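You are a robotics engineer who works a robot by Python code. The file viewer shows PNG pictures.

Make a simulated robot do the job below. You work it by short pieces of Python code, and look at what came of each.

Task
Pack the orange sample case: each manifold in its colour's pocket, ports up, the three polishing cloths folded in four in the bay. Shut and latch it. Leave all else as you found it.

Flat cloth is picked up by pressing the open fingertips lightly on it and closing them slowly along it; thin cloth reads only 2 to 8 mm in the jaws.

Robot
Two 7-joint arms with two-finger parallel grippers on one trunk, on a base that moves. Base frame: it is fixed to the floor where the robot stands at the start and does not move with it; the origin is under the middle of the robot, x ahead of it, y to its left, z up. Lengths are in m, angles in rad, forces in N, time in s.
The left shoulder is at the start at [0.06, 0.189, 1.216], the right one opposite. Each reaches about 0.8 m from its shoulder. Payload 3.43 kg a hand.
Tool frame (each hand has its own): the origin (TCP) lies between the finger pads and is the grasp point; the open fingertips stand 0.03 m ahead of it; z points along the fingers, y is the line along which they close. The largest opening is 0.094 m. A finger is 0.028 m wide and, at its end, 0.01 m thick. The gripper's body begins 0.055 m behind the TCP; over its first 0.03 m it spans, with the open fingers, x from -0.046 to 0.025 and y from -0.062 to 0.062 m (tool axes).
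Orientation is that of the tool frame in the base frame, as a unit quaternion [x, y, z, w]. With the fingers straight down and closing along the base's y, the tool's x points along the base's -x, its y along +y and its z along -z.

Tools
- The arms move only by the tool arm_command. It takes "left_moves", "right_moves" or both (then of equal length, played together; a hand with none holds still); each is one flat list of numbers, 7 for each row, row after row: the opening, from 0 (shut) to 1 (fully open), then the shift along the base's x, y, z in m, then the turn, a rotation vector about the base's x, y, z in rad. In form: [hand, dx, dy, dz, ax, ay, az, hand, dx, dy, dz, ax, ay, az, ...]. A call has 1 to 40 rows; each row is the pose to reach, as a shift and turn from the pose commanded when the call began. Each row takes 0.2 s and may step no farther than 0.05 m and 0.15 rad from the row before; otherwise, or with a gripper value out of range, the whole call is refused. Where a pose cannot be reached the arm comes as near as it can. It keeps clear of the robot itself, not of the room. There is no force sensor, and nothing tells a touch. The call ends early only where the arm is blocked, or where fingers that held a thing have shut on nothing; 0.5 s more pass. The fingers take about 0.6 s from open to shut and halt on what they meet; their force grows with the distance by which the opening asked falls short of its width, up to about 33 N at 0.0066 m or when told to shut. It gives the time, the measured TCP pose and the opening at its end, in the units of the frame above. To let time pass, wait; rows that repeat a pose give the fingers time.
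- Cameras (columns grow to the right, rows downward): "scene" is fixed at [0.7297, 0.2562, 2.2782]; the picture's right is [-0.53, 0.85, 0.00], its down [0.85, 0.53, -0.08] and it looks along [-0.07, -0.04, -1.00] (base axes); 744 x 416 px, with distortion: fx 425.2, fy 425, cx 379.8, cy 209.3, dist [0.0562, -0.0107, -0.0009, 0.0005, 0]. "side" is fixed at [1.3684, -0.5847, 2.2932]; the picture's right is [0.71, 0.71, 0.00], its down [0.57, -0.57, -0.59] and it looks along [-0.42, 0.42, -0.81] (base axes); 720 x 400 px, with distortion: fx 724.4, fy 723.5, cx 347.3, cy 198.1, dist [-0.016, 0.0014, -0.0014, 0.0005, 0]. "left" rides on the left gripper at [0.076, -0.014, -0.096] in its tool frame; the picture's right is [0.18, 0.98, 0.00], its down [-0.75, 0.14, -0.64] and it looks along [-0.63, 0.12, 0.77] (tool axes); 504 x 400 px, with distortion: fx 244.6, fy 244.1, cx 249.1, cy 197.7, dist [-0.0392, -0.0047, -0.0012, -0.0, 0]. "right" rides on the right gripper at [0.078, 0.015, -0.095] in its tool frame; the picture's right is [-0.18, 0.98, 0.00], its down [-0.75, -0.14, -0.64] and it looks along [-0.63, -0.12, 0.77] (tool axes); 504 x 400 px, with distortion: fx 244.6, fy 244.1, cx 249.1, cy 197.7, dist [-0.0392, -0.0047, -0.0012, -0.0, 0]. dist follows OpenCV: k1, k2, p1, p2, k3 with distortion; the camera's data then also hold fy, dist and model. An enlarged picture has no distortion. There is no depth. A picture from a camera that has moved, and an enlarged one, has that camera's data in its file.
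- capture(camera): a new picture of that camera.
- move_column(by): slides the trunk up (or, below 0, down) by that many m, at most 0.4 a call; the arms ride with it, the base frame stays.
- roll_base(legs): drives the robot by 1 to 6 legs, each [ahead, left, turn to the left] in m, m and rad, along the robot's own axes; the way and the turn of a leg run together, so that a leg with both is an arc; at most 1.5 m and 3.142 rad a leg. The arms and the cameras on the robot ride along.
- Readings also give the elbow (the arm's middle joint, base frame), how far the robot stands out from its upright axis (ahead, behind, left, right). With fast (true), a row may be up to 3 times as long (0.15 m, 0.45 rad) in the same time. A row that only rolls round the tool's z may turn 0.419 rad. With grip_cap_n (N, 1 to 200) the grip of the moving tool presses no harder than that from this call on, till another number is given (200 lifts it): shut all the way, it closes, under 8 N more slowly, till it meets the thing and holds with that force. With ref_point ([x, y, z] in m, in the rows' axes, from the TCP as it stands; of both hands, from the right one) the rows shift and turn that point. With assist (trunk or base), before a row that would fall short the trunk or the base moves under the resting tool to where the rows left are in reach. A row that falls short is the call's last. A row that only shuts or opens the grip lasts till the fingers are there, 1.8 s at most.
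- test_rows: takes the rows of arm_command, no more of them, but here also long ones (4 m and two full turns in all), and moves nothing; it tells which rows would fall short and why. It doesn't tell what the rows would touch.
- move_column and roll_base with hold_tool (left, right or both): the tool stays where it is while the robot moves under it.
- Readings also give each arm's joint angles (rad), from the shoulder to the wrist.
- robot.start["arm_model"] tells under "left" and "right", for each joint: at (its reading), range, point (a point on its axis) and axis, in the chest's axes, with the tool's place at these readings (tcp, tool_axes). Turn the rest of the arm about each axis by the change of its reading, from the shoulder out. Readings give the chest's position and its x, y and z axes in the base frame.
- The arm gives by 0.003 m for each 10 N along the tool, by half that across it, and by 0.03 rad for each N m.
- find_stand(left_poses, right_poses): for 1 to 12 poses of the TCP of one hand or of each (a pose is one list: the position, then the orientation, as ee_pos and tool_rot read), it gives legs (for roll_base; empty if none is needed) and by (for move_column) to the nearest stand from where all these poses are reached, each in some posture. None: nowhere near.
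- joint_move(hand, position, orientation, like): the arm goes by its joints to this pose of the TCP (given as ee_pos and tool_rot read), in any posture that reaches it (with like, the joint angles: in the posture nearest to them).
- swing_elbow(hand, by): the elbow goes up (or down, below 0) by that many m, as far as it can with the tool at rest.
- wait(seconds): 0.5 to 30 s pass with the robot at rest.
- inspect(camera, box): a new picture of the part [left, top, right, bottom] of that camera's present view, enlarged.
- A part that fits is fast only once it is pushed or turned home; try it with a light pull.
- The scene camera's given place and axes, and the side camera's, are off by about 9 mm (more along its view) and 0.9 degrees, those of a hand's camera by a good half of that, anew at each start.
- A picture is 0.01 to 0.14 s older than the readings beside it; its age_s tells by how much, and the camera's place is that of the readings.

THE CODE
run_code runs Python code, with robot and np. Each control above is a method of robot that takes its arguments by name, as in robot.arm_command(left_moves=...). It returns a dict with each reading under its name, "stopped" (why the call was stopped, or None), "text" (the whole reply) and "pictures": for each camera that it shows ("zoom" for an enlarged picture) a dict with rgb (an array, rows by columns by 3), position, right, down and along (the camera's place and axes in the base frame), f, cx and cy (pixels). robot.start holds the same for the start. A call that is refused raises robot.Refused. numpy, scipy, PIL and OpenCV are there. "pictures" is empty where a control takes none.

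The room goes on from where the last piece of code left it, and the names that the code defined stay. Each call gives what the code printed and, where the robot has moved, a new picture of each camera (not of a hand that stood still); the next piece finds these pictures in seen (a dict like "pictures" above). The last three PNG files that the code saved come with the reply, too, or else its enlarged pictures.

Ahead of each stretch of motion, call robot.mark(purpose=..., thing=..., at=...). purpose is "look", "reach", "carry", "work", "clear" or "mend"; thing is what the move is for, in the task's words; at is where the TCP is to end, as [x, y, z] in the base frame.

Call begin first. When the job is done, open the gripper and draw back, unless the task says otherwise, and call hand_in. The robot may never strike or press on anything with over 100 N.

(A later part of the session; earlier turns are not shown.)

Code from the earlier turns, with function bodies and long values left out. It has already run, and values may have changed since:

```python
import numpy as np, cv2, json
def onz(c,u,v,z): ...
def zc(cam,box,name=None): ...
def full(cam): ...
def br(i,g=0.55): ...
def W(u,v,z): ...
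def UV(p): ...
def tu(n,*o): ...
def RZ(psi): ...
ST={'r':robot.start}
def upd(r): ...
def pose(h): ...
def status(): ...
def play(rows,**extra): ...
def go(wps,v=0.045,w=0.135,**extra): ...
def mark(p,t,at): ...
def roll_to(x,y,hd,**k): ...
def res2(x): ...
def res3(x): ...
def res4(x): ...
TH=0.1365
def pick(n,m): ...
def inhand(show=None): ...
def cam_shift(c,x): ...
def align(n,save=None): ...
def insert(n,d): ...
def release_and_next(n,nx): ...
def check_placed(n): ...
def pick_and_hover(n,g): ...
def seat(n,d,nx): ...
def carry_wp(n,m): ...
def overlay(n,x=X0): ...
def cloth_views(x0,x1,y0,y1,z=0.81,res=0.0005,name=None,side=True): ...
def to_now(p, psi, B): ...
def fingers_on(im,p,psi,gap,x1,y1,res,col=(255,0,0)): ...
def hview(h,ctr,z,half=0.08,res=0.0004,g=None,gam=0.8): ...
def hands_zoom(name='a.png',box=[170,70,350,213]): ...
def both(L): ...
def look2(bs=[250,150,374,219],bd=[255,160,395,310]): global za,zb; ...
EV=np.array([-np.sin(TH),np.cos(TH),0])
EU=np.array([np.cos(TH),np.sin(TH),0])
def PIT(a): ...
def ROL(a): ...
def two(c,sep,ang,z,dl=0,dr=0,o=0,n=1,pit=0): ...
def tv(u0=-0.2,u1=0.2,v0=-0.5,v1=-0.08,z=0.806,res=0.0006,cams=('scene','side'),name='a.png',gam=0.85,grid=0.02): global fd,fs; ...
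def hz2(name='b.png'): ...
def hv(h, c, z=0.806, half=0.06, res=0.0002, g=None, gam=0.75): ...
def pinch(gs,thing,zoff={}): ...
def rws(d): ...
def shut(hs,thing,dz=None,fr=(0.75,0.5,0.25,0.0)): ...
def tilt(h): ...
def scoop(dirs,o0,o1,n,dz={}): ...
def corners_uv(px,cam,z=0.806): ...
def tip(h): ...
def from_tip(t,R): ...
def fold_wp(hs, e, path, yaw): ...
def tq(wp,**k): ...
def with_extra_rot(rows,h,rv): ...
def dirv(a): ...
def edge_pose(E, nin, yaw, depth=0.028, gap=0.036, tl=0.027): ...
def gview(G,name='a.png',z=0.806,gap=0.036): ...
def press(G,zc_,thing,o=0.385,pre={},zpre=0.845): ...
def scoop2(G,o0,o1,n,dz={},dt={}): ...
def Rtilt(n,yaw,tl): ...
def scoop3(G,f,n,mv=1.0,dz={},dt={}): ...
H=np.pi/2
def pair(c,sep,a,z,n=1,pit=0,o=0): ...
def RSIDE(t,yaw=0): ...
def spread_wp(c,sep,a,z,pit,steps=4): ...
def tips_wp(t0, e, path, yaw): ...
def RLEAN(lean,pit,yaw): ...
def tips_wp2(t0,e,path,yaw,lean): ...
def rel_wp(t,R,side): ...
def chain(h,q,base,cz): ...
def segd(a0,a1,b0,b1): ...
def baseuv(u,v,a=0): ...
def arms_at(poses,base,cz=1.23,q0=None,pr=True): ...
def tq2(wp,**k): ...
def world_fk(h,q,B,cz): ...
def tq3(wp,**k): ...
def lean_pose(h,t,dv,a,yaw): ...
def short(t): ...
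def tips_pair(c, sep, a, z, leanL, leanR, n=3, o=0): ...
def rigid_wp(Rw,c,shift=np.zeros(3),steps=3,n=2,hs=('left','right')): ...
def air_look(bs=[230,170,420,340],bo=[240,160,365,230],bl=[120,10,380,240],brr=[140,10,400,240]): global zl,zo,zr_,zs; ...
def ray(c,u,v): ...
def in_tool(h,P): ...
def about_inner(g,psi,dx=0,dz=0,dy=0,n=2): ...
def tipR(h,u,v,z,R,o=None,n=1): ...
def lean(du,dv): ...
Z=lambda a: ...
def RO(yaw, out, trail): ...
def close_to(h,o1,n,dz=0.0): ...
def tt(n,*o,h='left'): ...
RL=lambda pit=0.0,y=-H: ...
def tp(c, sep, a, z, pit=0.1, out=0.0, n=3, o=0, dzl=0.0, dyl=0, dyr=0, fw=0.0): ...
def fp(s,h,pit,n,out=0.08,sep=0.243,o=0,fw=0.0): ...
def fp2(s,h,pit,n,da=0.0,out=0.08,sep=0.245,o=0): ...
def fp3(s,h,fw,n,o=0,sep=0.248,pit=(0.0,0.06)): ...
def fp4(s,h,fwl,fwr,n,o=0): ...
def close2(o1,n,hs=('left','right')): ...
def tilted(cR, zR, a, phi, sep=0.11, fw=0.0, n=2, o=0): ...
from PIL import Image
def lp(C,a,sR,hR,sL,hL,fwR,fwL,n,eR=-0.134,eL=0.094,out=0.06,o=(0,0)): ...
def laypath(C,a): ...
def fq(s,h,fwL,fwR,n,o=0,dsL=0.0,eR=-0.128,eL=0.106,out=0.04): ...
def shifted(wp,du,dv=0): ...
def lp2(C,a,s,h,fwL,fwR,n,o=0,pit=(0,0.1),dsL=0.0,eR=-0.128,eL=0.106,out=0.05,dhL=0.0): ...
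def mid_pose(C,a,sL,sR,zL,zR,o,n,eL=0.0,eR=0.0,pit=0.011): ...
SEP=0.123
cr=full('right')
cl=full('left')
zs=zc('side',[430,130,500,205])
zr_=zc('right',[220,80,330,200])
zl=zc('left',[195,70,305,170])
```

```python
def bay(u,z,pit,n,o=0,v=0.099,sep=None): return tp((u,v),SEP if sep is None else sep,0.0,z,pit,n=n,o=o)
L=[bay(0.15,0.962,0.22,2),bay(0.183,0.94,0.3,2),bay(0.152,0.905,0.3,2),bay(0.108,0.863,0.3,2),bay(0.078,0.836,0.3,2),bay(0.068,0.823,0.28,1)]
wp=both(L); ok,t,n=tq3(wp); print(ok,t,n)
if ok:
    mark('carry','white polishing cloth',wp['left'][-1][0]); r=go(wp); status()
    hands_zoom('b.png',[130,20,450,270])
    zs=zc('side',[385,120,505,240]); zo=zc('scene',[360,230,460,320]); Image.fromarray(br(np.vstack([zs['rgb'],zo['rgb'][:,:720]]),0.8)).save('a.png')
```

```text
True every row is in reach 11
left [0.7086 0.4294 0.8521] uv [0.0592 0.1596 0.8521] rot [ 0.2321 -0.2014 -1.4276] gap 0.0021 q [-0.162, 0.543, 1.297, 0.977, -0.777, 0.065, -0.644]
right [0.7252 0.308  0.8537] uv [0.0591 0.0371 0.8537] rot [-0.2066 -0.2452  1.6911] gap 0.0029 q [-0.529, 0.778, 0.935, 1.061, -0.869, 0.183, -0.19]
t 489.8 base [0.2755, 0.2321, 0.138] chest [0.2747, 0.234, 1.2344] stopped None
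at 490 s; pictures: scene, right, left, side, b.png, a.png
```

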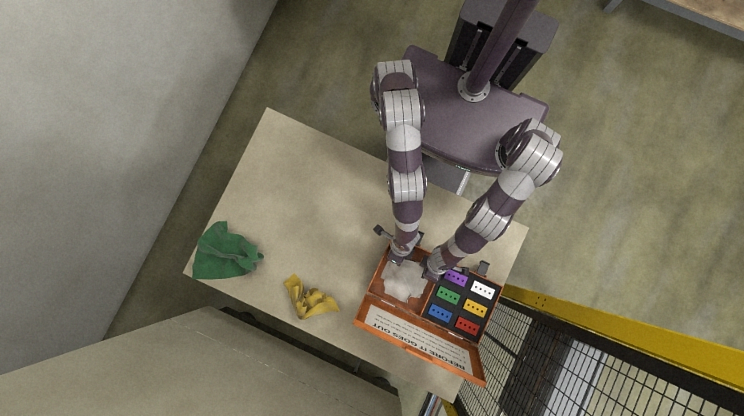

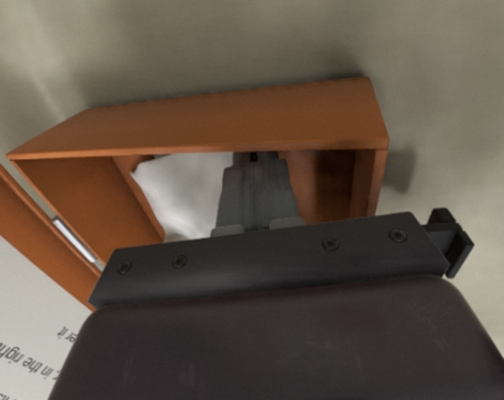

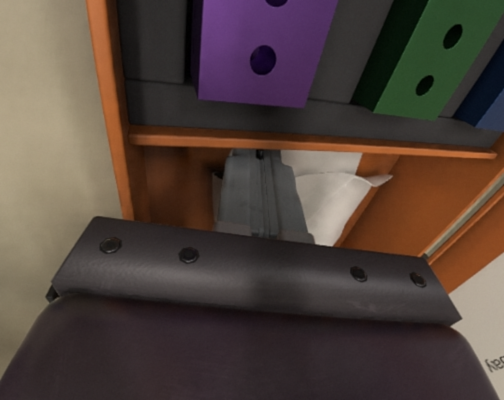

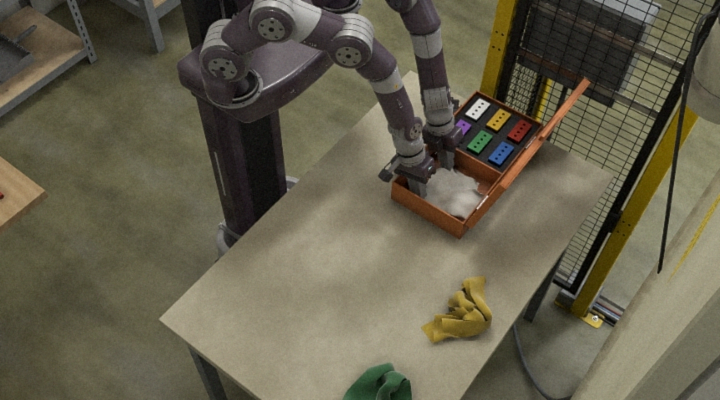

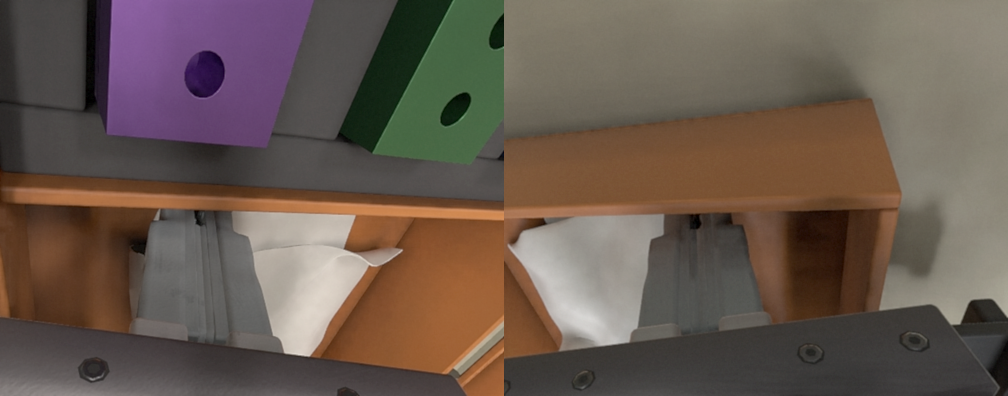

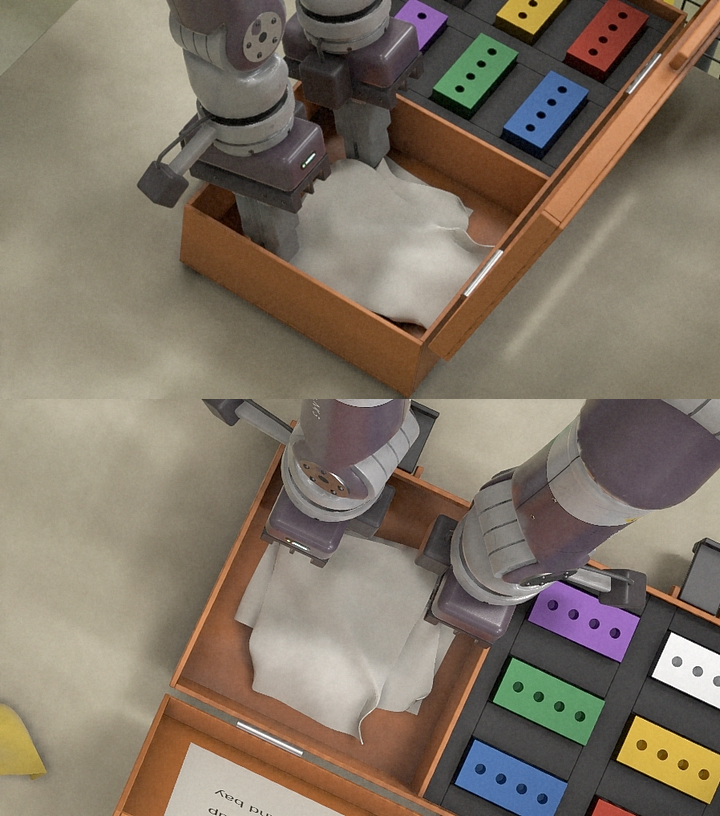

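```python
L=[bay(0.058,0.821,0.17,2),bay(0.05,0.821,0.08,3,o=0.24),bay(0.048,0.84,0.03,1,o=0.26),bay(0.07,0.93,0.05,3,o=0.3,sep=0.135)]
wp=both(L); ok,t,n=tq3(wp); print(ok,t,n)
if ok:
    mark('clear','white polishing cloth',wp['left'][-1][0]); r=go(wp); status()
    hands_zoom('b.png',[130,20,450,270])
    zs=zc('side',[385,120,505,240]); zo=zc('scene',[360,230,460,320]); Image.fromarray(br(np.vstack([zs['rgb'],zo['rgb'][:,:720]]),0.8)).save('a.png')
```

```text
True every row is in reach 9
left [0.7176 0.438  0.9601] uv [0.0693 0.1669 0.9601] rot [ 0.0436 -0.0327 -1.4332] gap 0.0274 q [-0.126, 0.955, -0.119, 1.944, -0.033, 0.311, -1.417]
right [0.7364 0.3027 0.9583] uv [0.0695 0.0303 0.9583] rot [-0.0317 -0.034   1.7065] gap 0.0286 q [-0.452, 0.848, 0.246, 1.524, -0.042, 0.485, -1.077]
t 492.1 base [0.2755, 0.2321, 0.138] chest [0.2761, 0.2345, 1.2341] stopped None
at 492 s; pictures: scene, right, left, side, b.png, a.png
```

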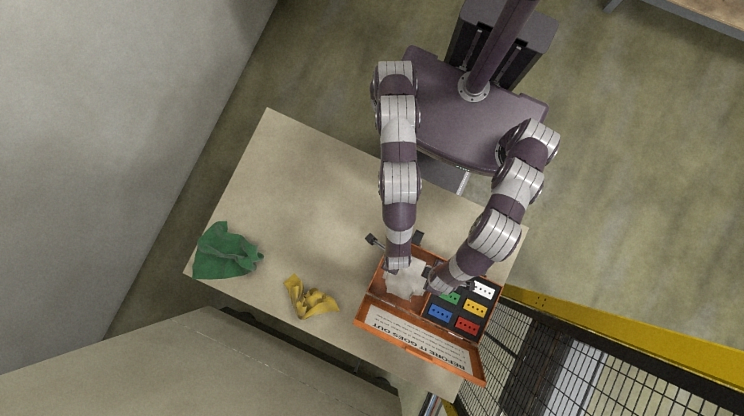

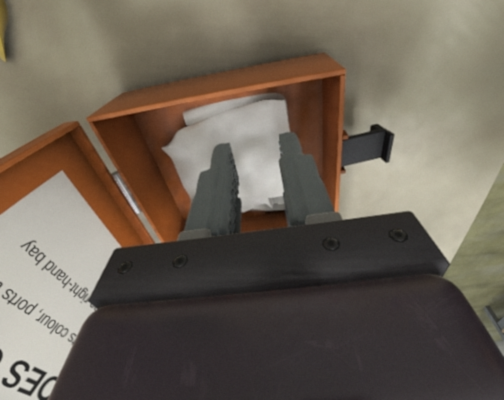

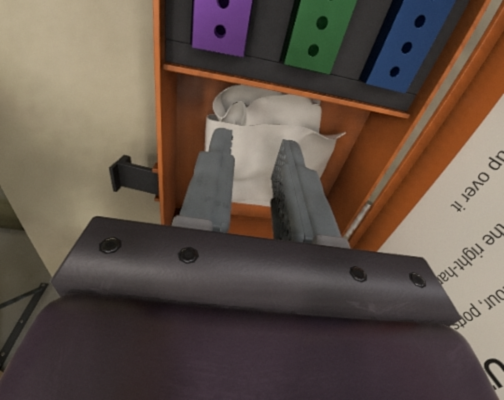

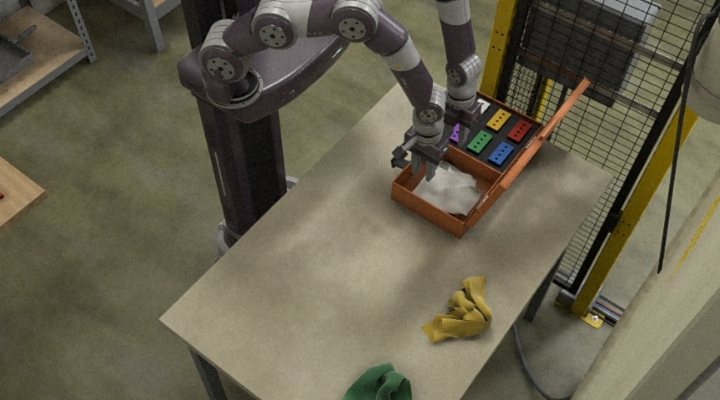

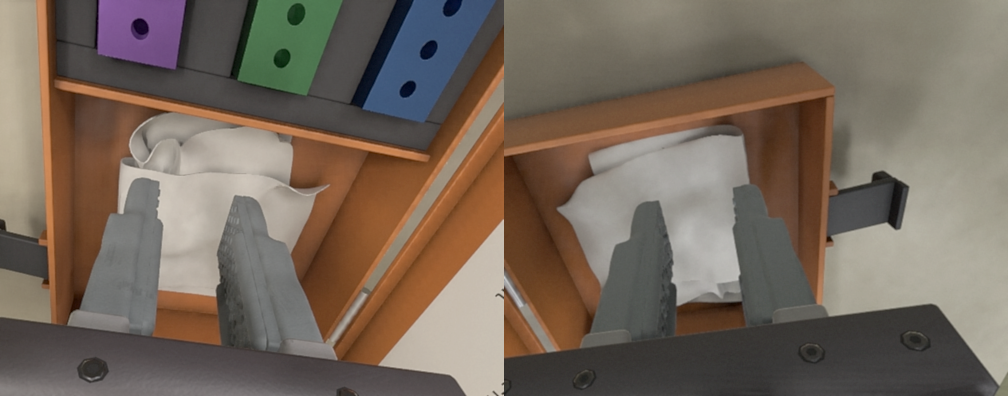

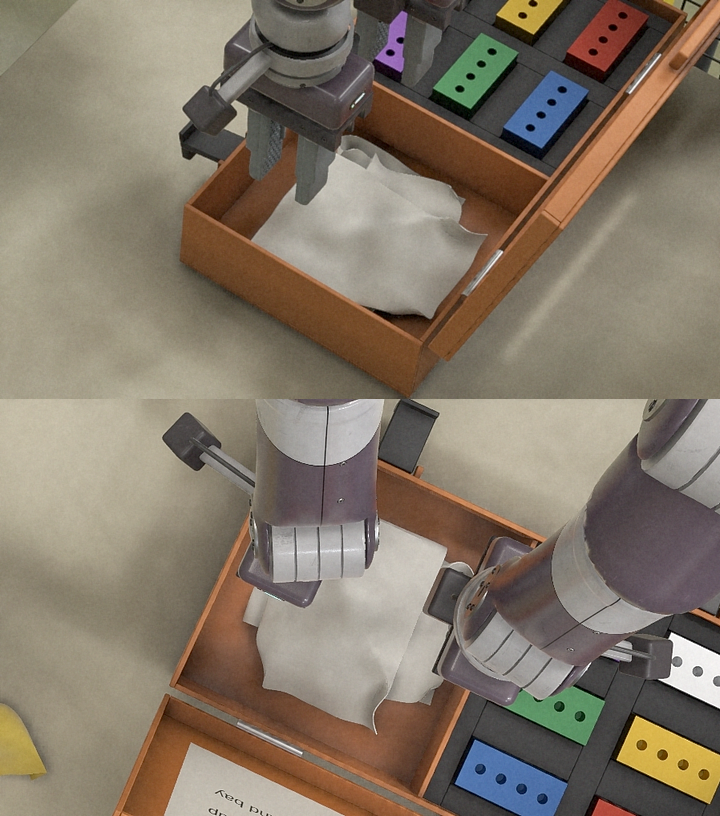

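```python
tv(-0.01,0.22,-0.01,0.22,z=0.814,res=0.0005,cams=('scene','left','right'),name='a.png',gam=0.8)
zl=zc('left',[190,70,360,205]); zr_=zc('right',[145,80,310,215]); Image.fromarray(br(np.hstack([zl['rgb'][:390],zr_['rgb'][:390]]),0.8)).save('b.png')
zs=zc('side',[410,150,490,225]); Image.fromarray(br(zs['rgb'],0.8)).save('c.png')
```

```text
at 492 s; pictures: a.png, b.png, c.png
```

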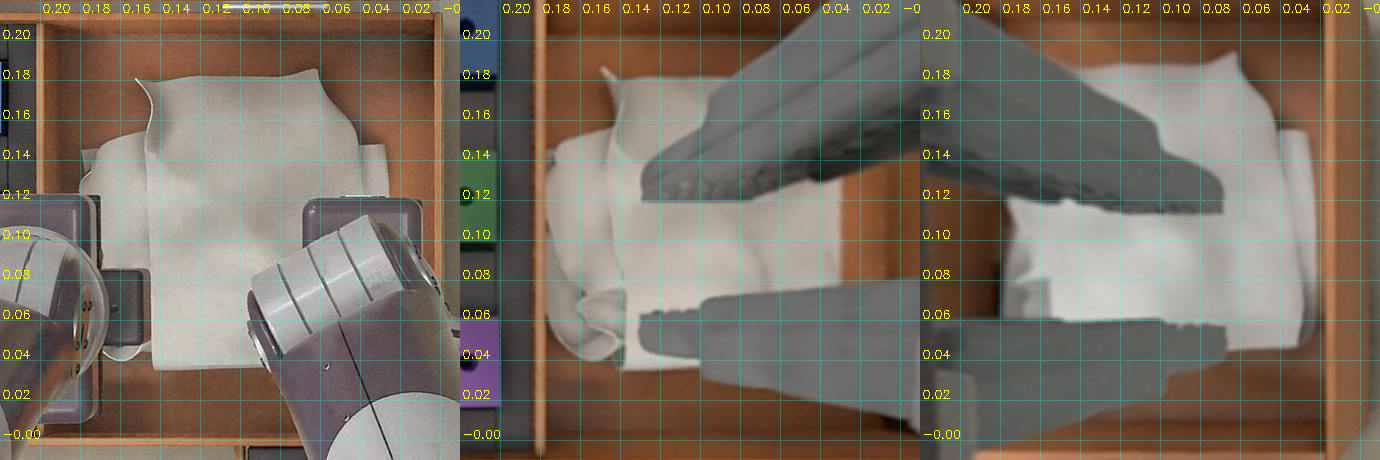

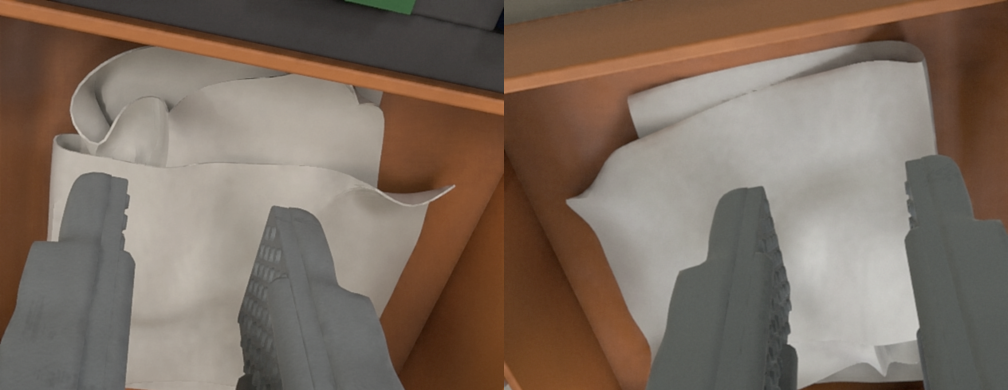

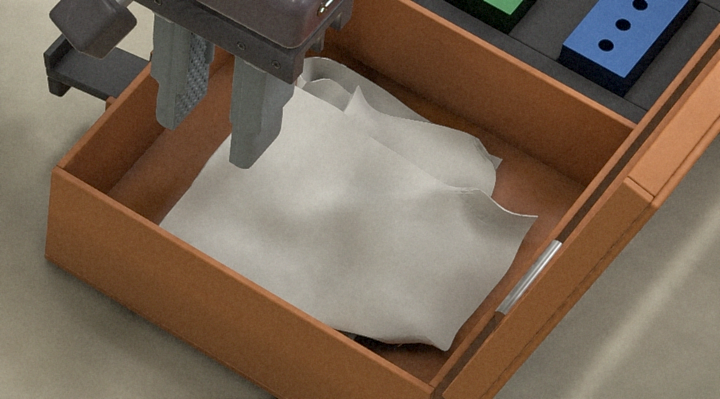

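```python
Rm=PIT(0.011)*RZ(TH)
Rl=PIT(0.05)*RZ(TH-H+0.3)
wp={'right':[(W(0.088,0.085,0.94),PIT(0.02)*RZ(TH+0.3),0.55,6),(W(0.09,0.095,0.88),Rm,0.55,3),(W(0.09,0.095,0.8405),Rm,0.55,3)],
    'left':[(W(0.04,0.25,0.99),Rl,0.3,6),(W(0.035,0.26,1.0),Rl,0.3,3),(W(0.035,0.26,1.0),Rl,0.3,3)]}
ok,t,n=tq3(wp); print(ok,t,n)
if ok:
    mark('mend','white polishing cloth',wp['right'][-1][0]); r=go(wp); status()
    zr_=zc('right',[120,60,400,260]); zs=zc('side',[385,120,505,240]); Image.fromarray(br(zr_['rgb'],0.8)).save('b.png'); Image.fromarray(br(zs['rgb'],0.8)).save('a.png')
```

```text
True every row is in reach 16
left [0.6704 0.5255 0.9999] uv [0.0344 0.26   0.9999] rot [ 0.0317 -0.0444 -1.1341] gap 0.0274 q [0.122, 0.78, -0.091, 2.103, 0.031, 0.297, -1.426]
right [0.7471 0.3707 0.8432] uv [0.0893 0.0962 0.8432] rot [ 0.     -0.014   0.1381] gap 0.0505 q [-0.546, 1.316, 0.18, 1.044, -0.017, 0.59, 0.564]
t 495.9 base [0.2755, 0.2321, 0.138] chest [0.2745, 0.2345, 1.2345] stopped None
at 496 s; pictures: scene, right, left, side, b.png, a.png
```

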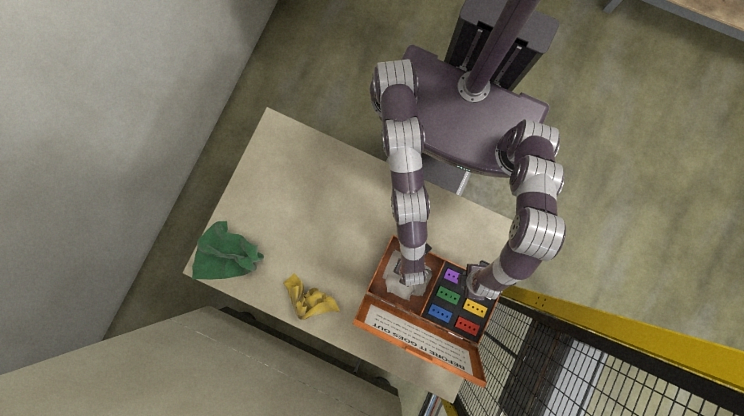

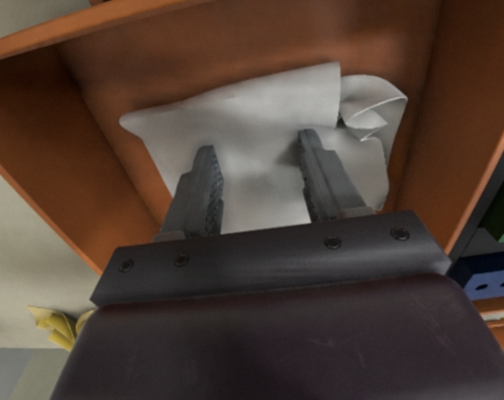

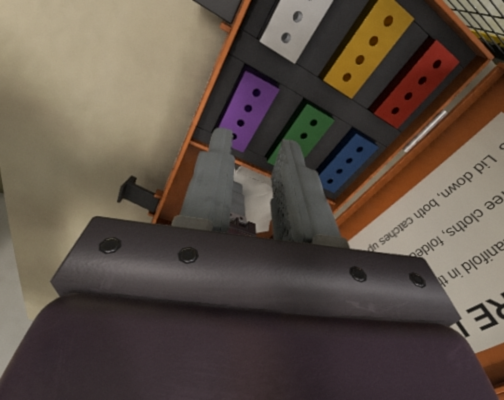

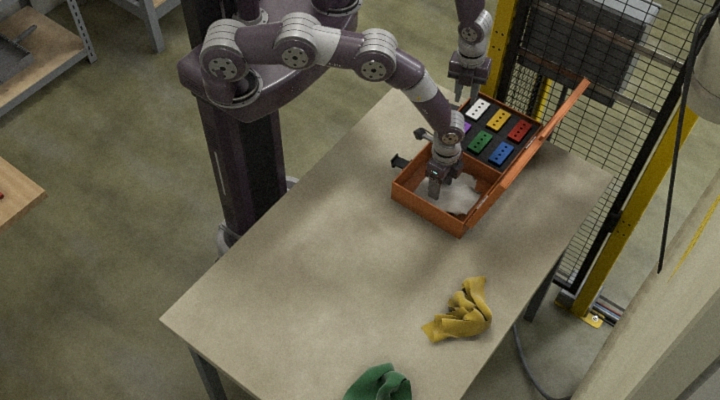

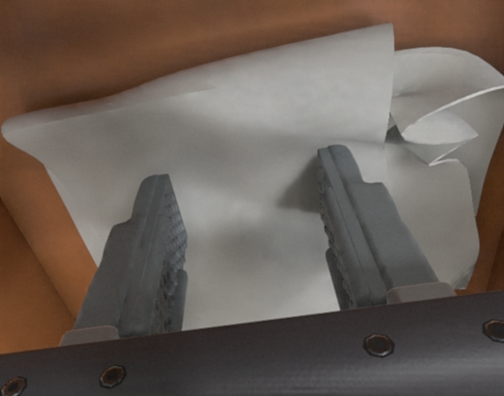

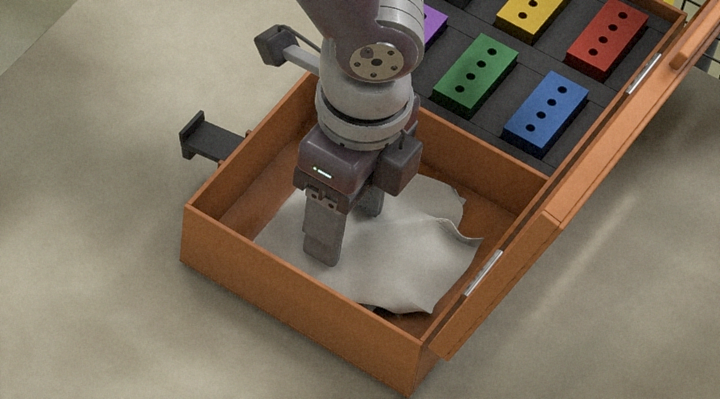

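```python
d=-EU*0.025
rows=np.array([[0.55,0,0,0.0022,0,0,0]]+[[0.55,d[0]*k/3,d[1]*k/3,0.0022,0,0,0] for k in range(1,4)])
mark('mend','white polishing cloth',pose('right')[0]+d); r=play({'right':rows}); status()
zr_=zc('right',[90,30,430,270]); zs=zc('side',[385,120,505,240]); Image.fromarray(br(zr_['rgb'],0.8)).save('b.png'); Image.fromarray(br(zs['rgb'],0.8)).save('c.png')
tv(-0.01,0.22,-0.01,0.22,z=0.814,res=0.0005,cams=('scene','side','right'),name='a.png',gam=0.8)
```

```text
left [0.6706 0.5258 0.9998] uv [0.0346 0.2603 0.9998] rot [ 0.0317 -0.0444 -1.1341] gap 0.0274 q [0.122, 0.78, -0.093, 2.105, 0.031, 0.297, -1.426]
right [0.7224 0.3678 0.8431] uv [0.0645 0.0967 0.8431] rot [-0.004  -0.018   0.1361] gap 0.0505 q [-0.576, 1.237, 0.237, 1.148, -0.028, 0.504, 0.604]
t 497.1 base [0.2755, 0.2321, 0.138] chest [0.2753, 0.2349, 1.2343] stopped None
at 497 s; pictures: scene, right, side, b.png, c.png, a.png
```

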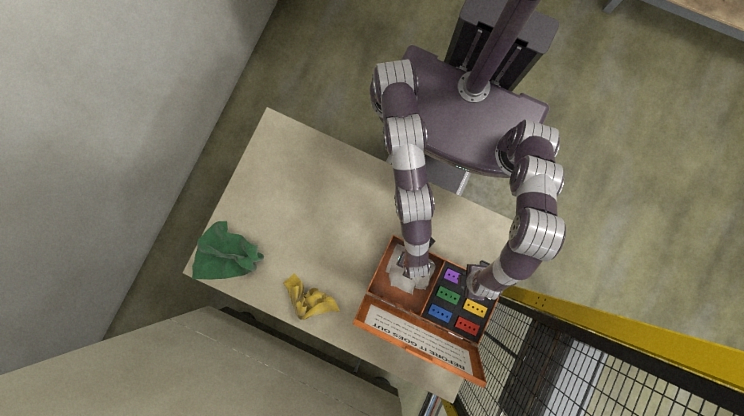

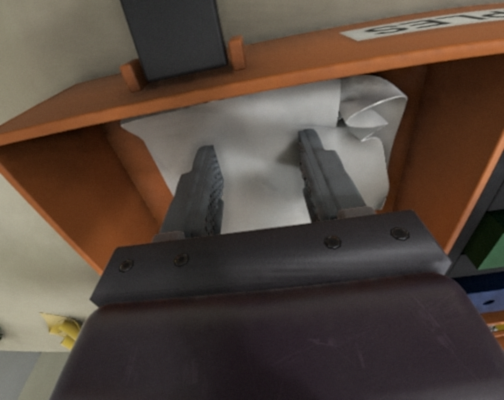

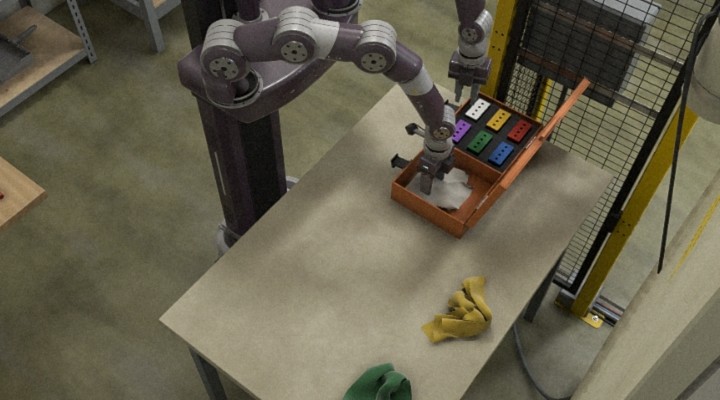

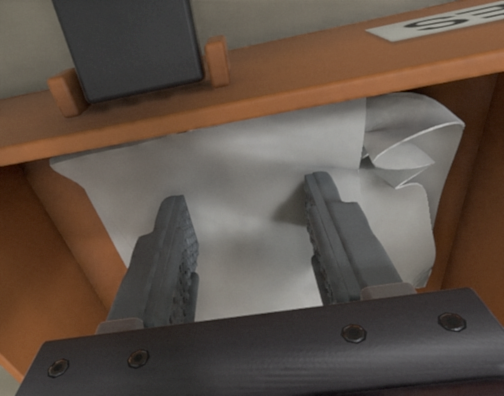

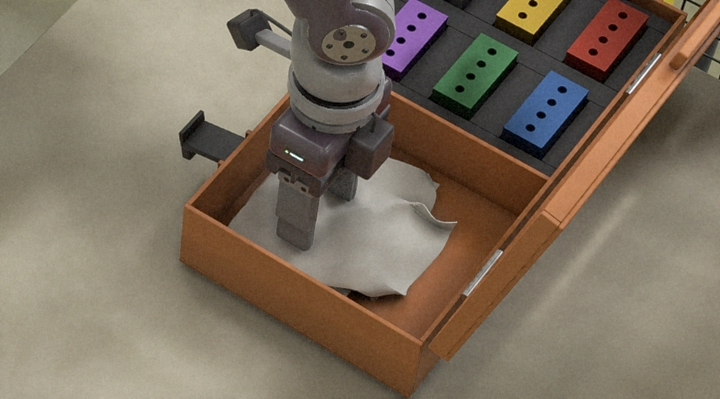

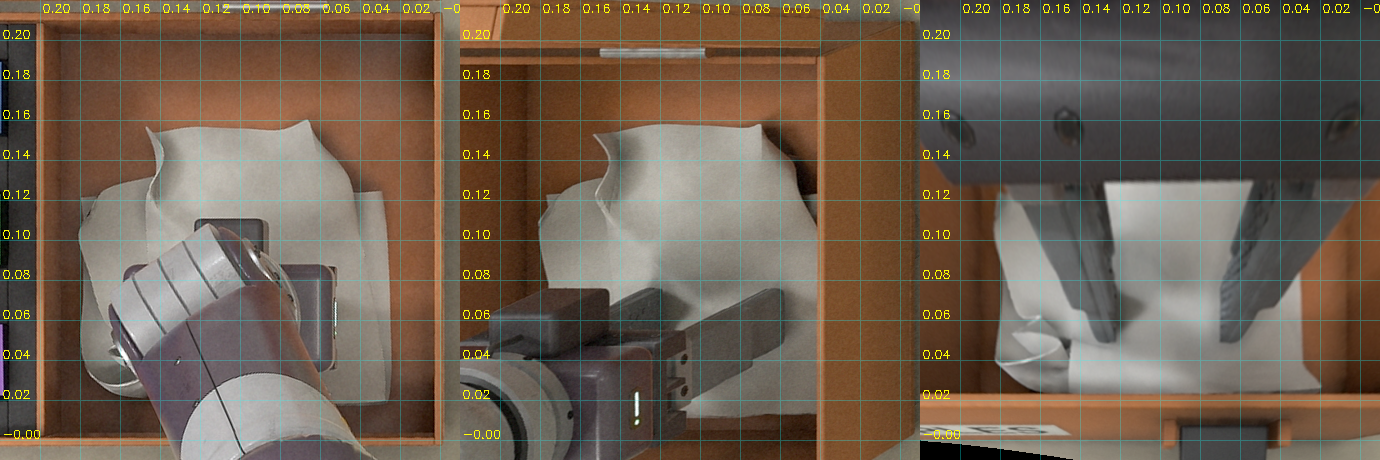

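```python
def lin(o,pts):
    return np.array([[o,*(du*EU+dv*EV)[:2],dz,0,0,0] for du,dv,dz in pts])
rows=lin(0.55,[(0.01,0,0),(0.022,0,0),(0.032,0,0),(0.033,0,0.003),(0.025,0,0.003),(0.016,0,0.003),(0.007,0,0.003)])
mark('mend','white polishing cloth',pose('right')[0]+0.007*EU); r=play({'right':rows}); status()
zr_=zc('right',[90,30,430,270]); Image.fromarray(br(zr_['rgb'],0.8)).save('b.png')
tv(-0.01,0.22,-0.01,0.22,z=0.814,res=0.0005,cams=('scene','side','right'),name='a.png',gam=0.8)
```

```text
left [0.6709 0.5257 0.9998] uv [0.0349 0.2601 0.9998] rot [ 0.0317 -0.0444 -1.1341] gap 0.0274 q [0.122, 0.778, -0.091, 2.105, 0.031, 0.297, -1.426]
right [0.7294 0.3678 0.8459] uv [0.0714 0.0957 0.8459] rot [-0.006  -0.012   0.1381] gap 0.0505 q [-0.567, 1.248, 0.227, 1.124, -0.023, 0.536, 0.588]
t 499.1 base [0.2755, 0.2321, 0.138] chest [0.2756, 0.2349, 1.2343] stopped None
at 499 s; pictures: scene, right, side, b.png, a.png
```

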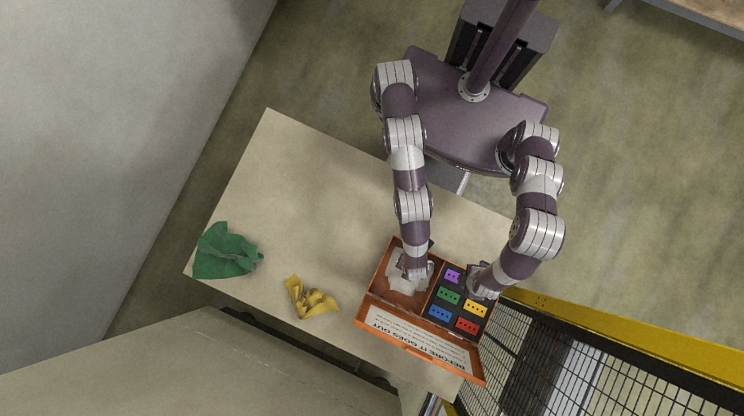

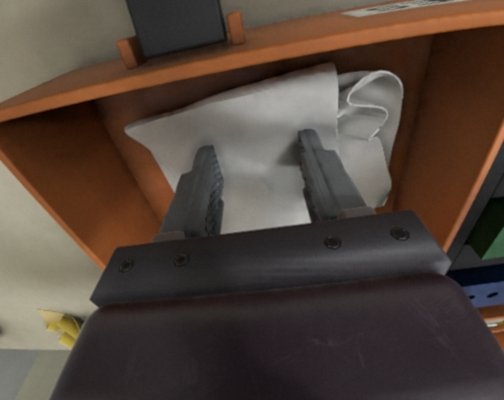

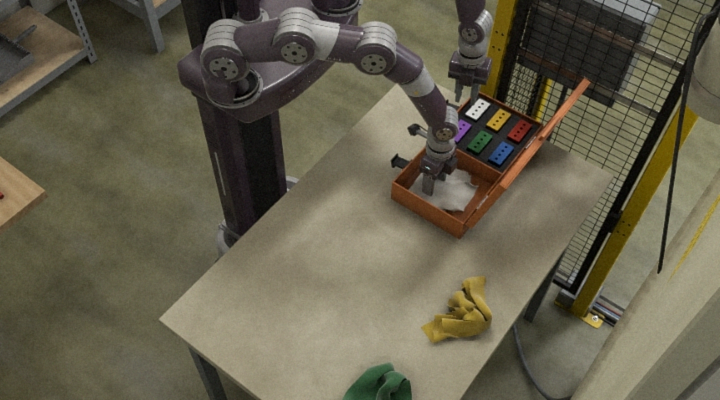

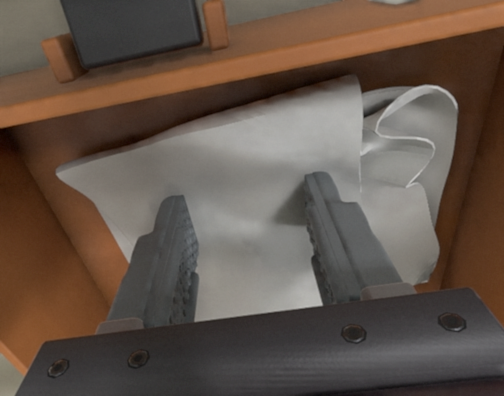

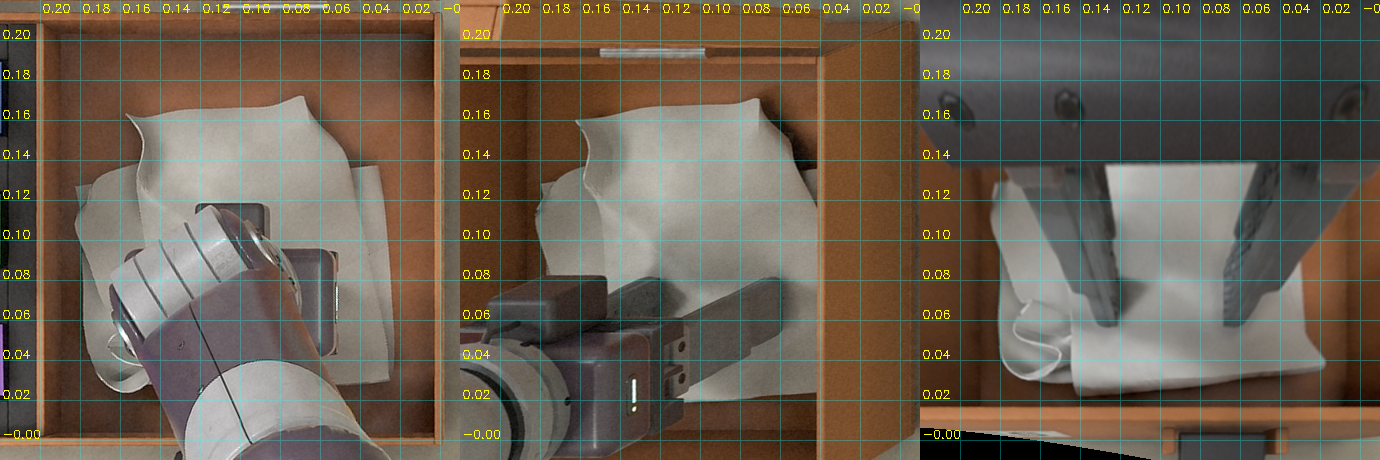

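```python
za=zc('scene',[275,266,350,326]); zb=zc('side',[410,268,505,350])
Image.fromarray(br(za['rgb'],0.8)).save('a.png'); Image.fromarray(br(zb['rgb'],0.8)).save('b.png')
tv(0.23,0.42,-0.3,-0.04,res=0.00035,name='c.png',gam=0.8)
```

```text
at 499 s; pictures: a.png, b.png, c.png
```

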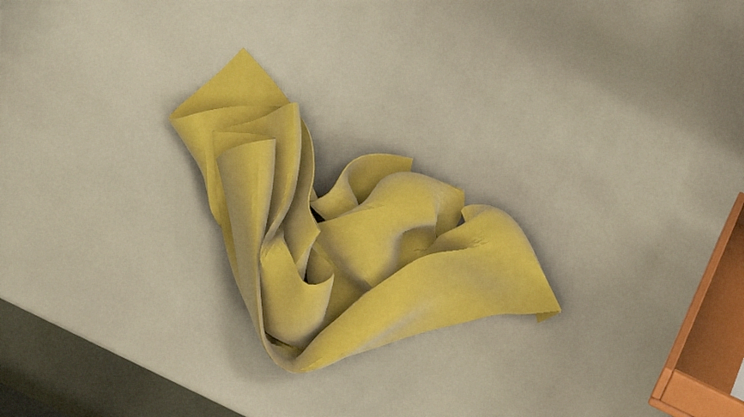

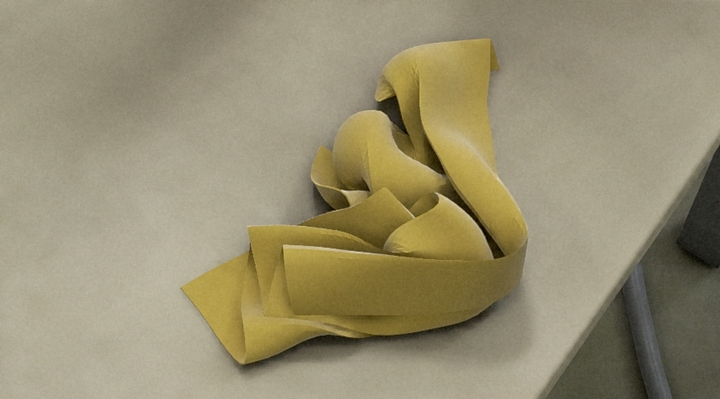

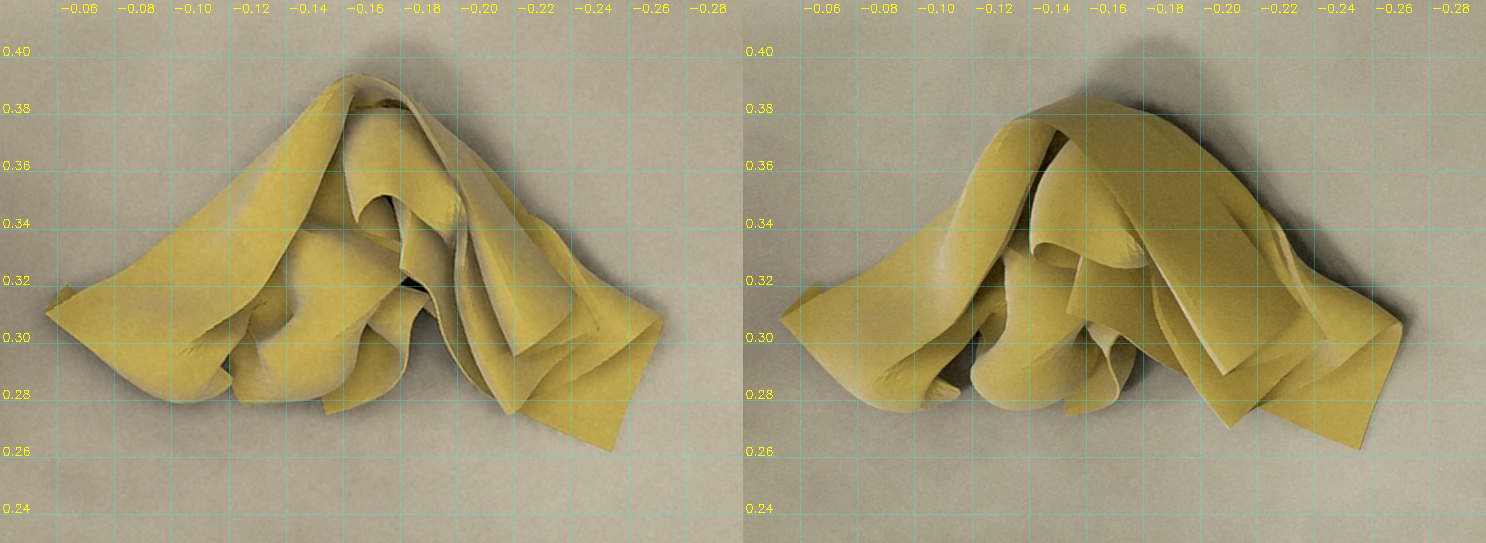

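```python
K2=tu('K2',(za,276,139),(zb,284,246)); tu('flap fold end',(za,218,156),(zb,292,314)); tu('ridge2 end',(za,298,103),(zb,249,226))
tu('K1',(za,244,48),(zb,181,288)); K3=tu('K3 fold',(za,560,312),(zb,489,40)); tu('K3 tip',(za,540,322),(zb,499,69)); tu('K4',(za,412,158),(zb,322,147))
tu('edge mid',(za,268,215),(zb,380,255))
print(ST['r']['text'][:1500])
z1=zc('side',[150,60,330,280]); z2=zc('scene',[390,0,600,210]); Image.fromarray(br(np.vstack([z1['rgb'],z2['rgb'][:,:720]]),0.7)).save('a.png')
```

```text
K2 [ 0.2928 -0.2167  0.823 ] [0.0002, 0.0002]
flap fold end [ 0.3134 -0.24    0.8156] [0.0, 0.0]
ridge2 end [ 0.2732 -0.2154  0.8178] [0.0001, 0.0001]
K1 [ 0.2625 -0.2538  0.8019] [0.0001, 0.0001]
K3 fold [ 0.3101 -0.0557  0.8099] [0.0008, 0.0008]
K3 tip [ 0.3206 -0.0625  0.8021] [0.0002, 0.0002]
K4 [ 0.2754 -0.1538  0.8067] [0.0004, 0.0004]
edge mid [ 0.329  -0.2009  0.8333] [0.0042, 0.0042]
time_s: 499.1
left_ee_pos: [0.6709, 0.5257, 0.9998]
left_tool_rot: [0.537, 0.843, 0.015, 0.021]
left_finger_gap: 0.0274
left_joint angles: [0.122, 0.778, -0.091, 2.105, 0.031, 0.297, -1.426]
left_elbow: [0.5369, 0.4911, 1.448]
right_ee_pos: [0.7294, 0.3678, 0.8459]
right_tool_rot: [-0.069, 0.998, -0.003, 0.006]
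right_finger_gap: 0.0505
right_joint angles: [-0.567, 1.248, 0.227, 1.124, -0.023, 0.536, 0.588]
right_elbow: [0.596, 0.2569, 1.2659]
right joints allow a turn about the tool's z of: [2.269, -3.491]
trunk travel left (down, up): [-0.807, 0.183]
robot x, y, heading: [0.2755, 0.2321, 0.138]
stands out: [0.52, 0.25, 0.33, 0.28]
chest position: [0.2756, 0.2349, 1.2343]
chest axes: [[0.9902, 0.1398, -0.0022], [-0.1398, 0.9902, -0.001], [0.002, 0.0013, 1.0]]
at 499 s; pictures: a.png
```

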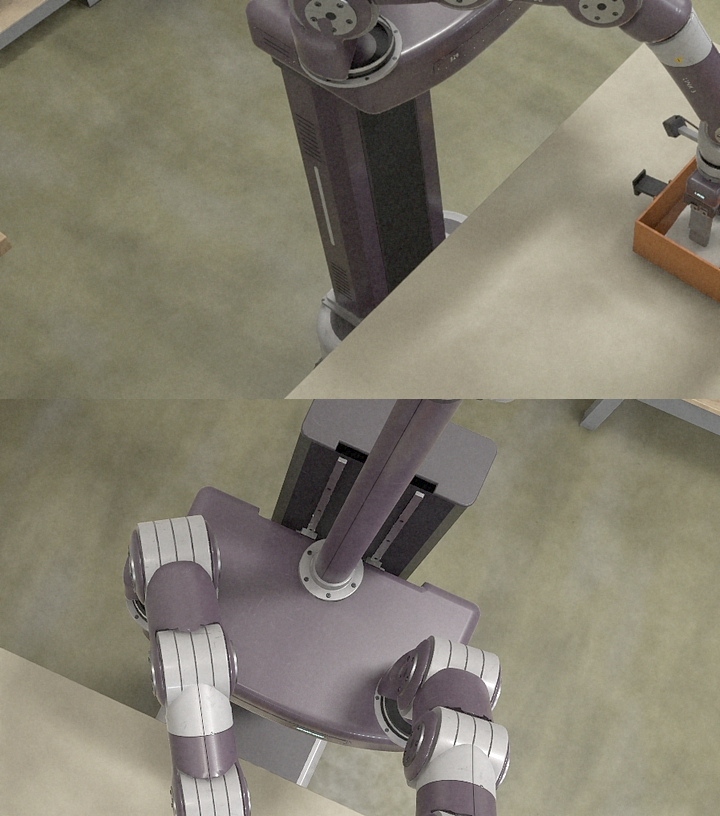

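```python
wp={'right':[(W(0.071,0.095,0.93),PIT(0.011)*RZ(TH),0.5,2),(W(0.09,-0.0,0.985),PIT(0.15)*RZ(TH+0.45),0.4,4)]}
ok,t,n=tq3(wp); print(ok,t,n)
if ok:
    mark('clear','white polishing cloth',wp['right'][-1][0]); r=go(wp)
    tv(-0.01,0.22,-0.01,0.22,z=0.814,res=0.0005,cams=('scene','side'),name='c.png',gam=0.8)
    mark('reach','yellow polishing cloth',W(0.19,-0.228,0.985)); r=roll_to(*baseuv(-0.30,-0.20,0.0)); status()
    zr_=zc('right',[130,90,390,290]); Image.fromarray(br(zr_['rgb'],0.8)).save('b.png')
```

```text
True every row is in reach 9
[0.09657943831338661, -0.22314147980256108, -0.0015000000000000013] None
left [0.799  0.3142 0.9997] uv [0.1331 0.0332 0.9997] rot [ 0.0338 -0.0423 -1.1369] gap 0.0274 q [0.122, 0.778, -0.091, 2.107, 0.031, 0.295, -1.426]
right [0.8881 0.0644 0.9846] uv [ 0.1873 -0.2264  0.9846] rot [-0.0244 -0.1482  0.5828] gap 0.0376 q [-0.387, 0.724, 0.321, 1.56, -0.147, 0.401, 0.07]
t 503.8 base [0.4003, 0.0265, 0.131] chest [0.4029, 0.0249, 1.2343] stopped None
at 504 s; pictures: scene, right, left, side, c.png, b.png
```

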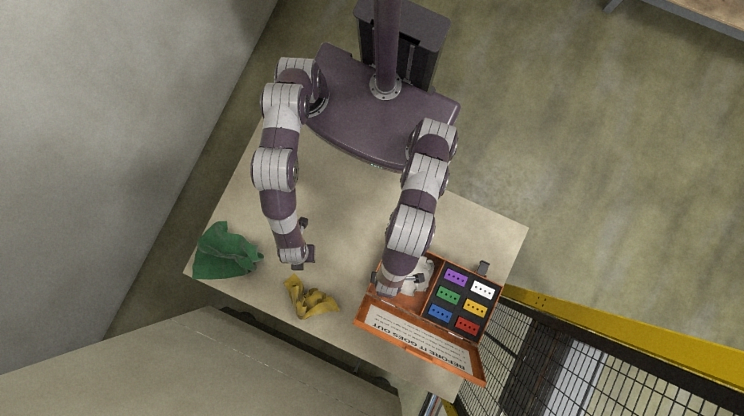

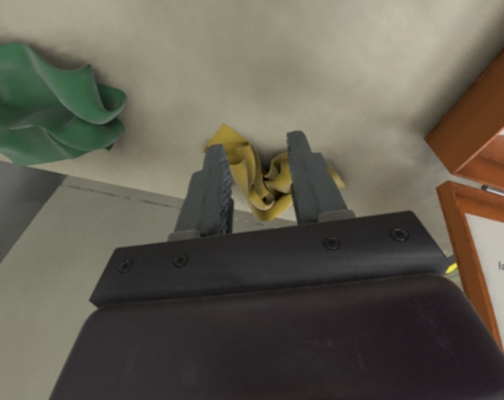

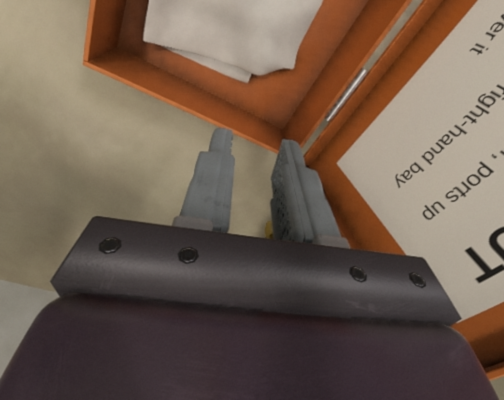

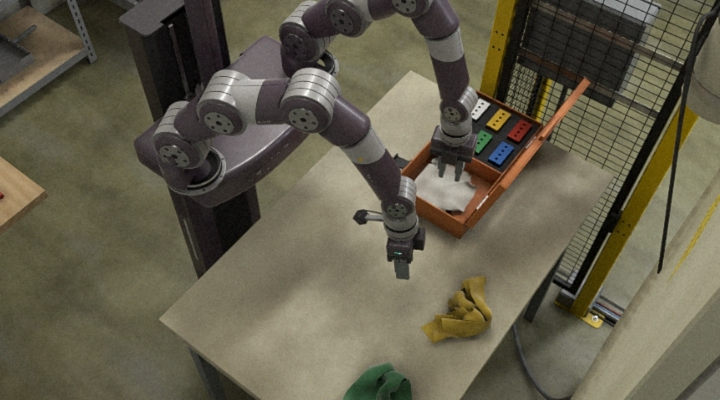

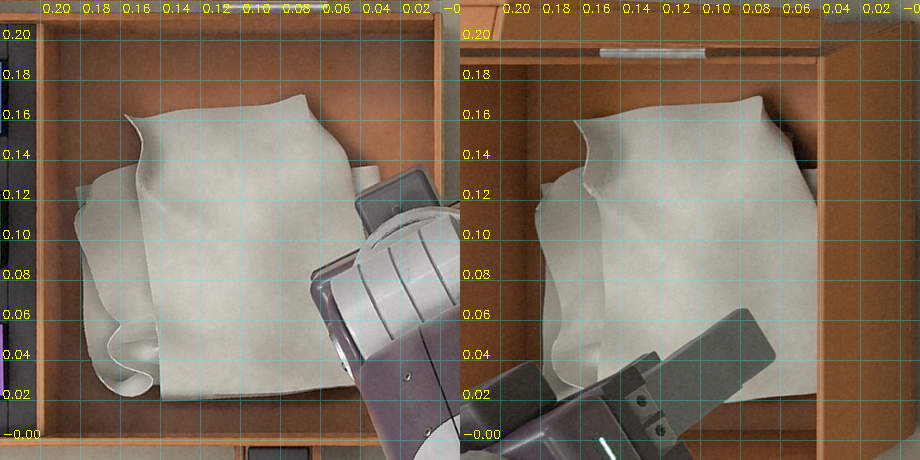

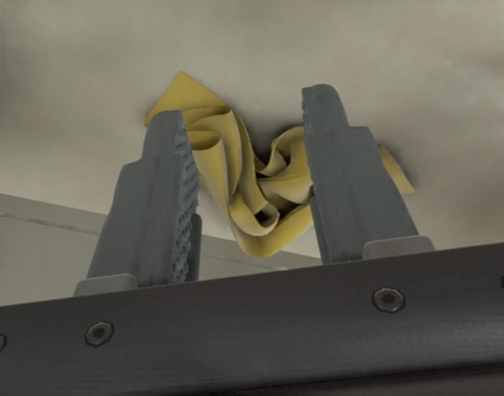

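```python
zr_=zc('right',[195,115,300,225]); Image.fromarray(br(zr_['rgb'],0.7)).resize((1008,int(zr_['rgb'].shape[0]*2)),Image.LANCZOS).save('a.png')
zb=zc('side',[425,290,495,345]); Image.fromarray(br(zb['rgb'],0.7)).save('b.png')
za=zc('scene',[282,270,322,322]); Image.fromarray(br(za['rgb'],0.7)).save('c.png')
```

```text
at 504 s; pictures: a.png, b.png, c.png
```

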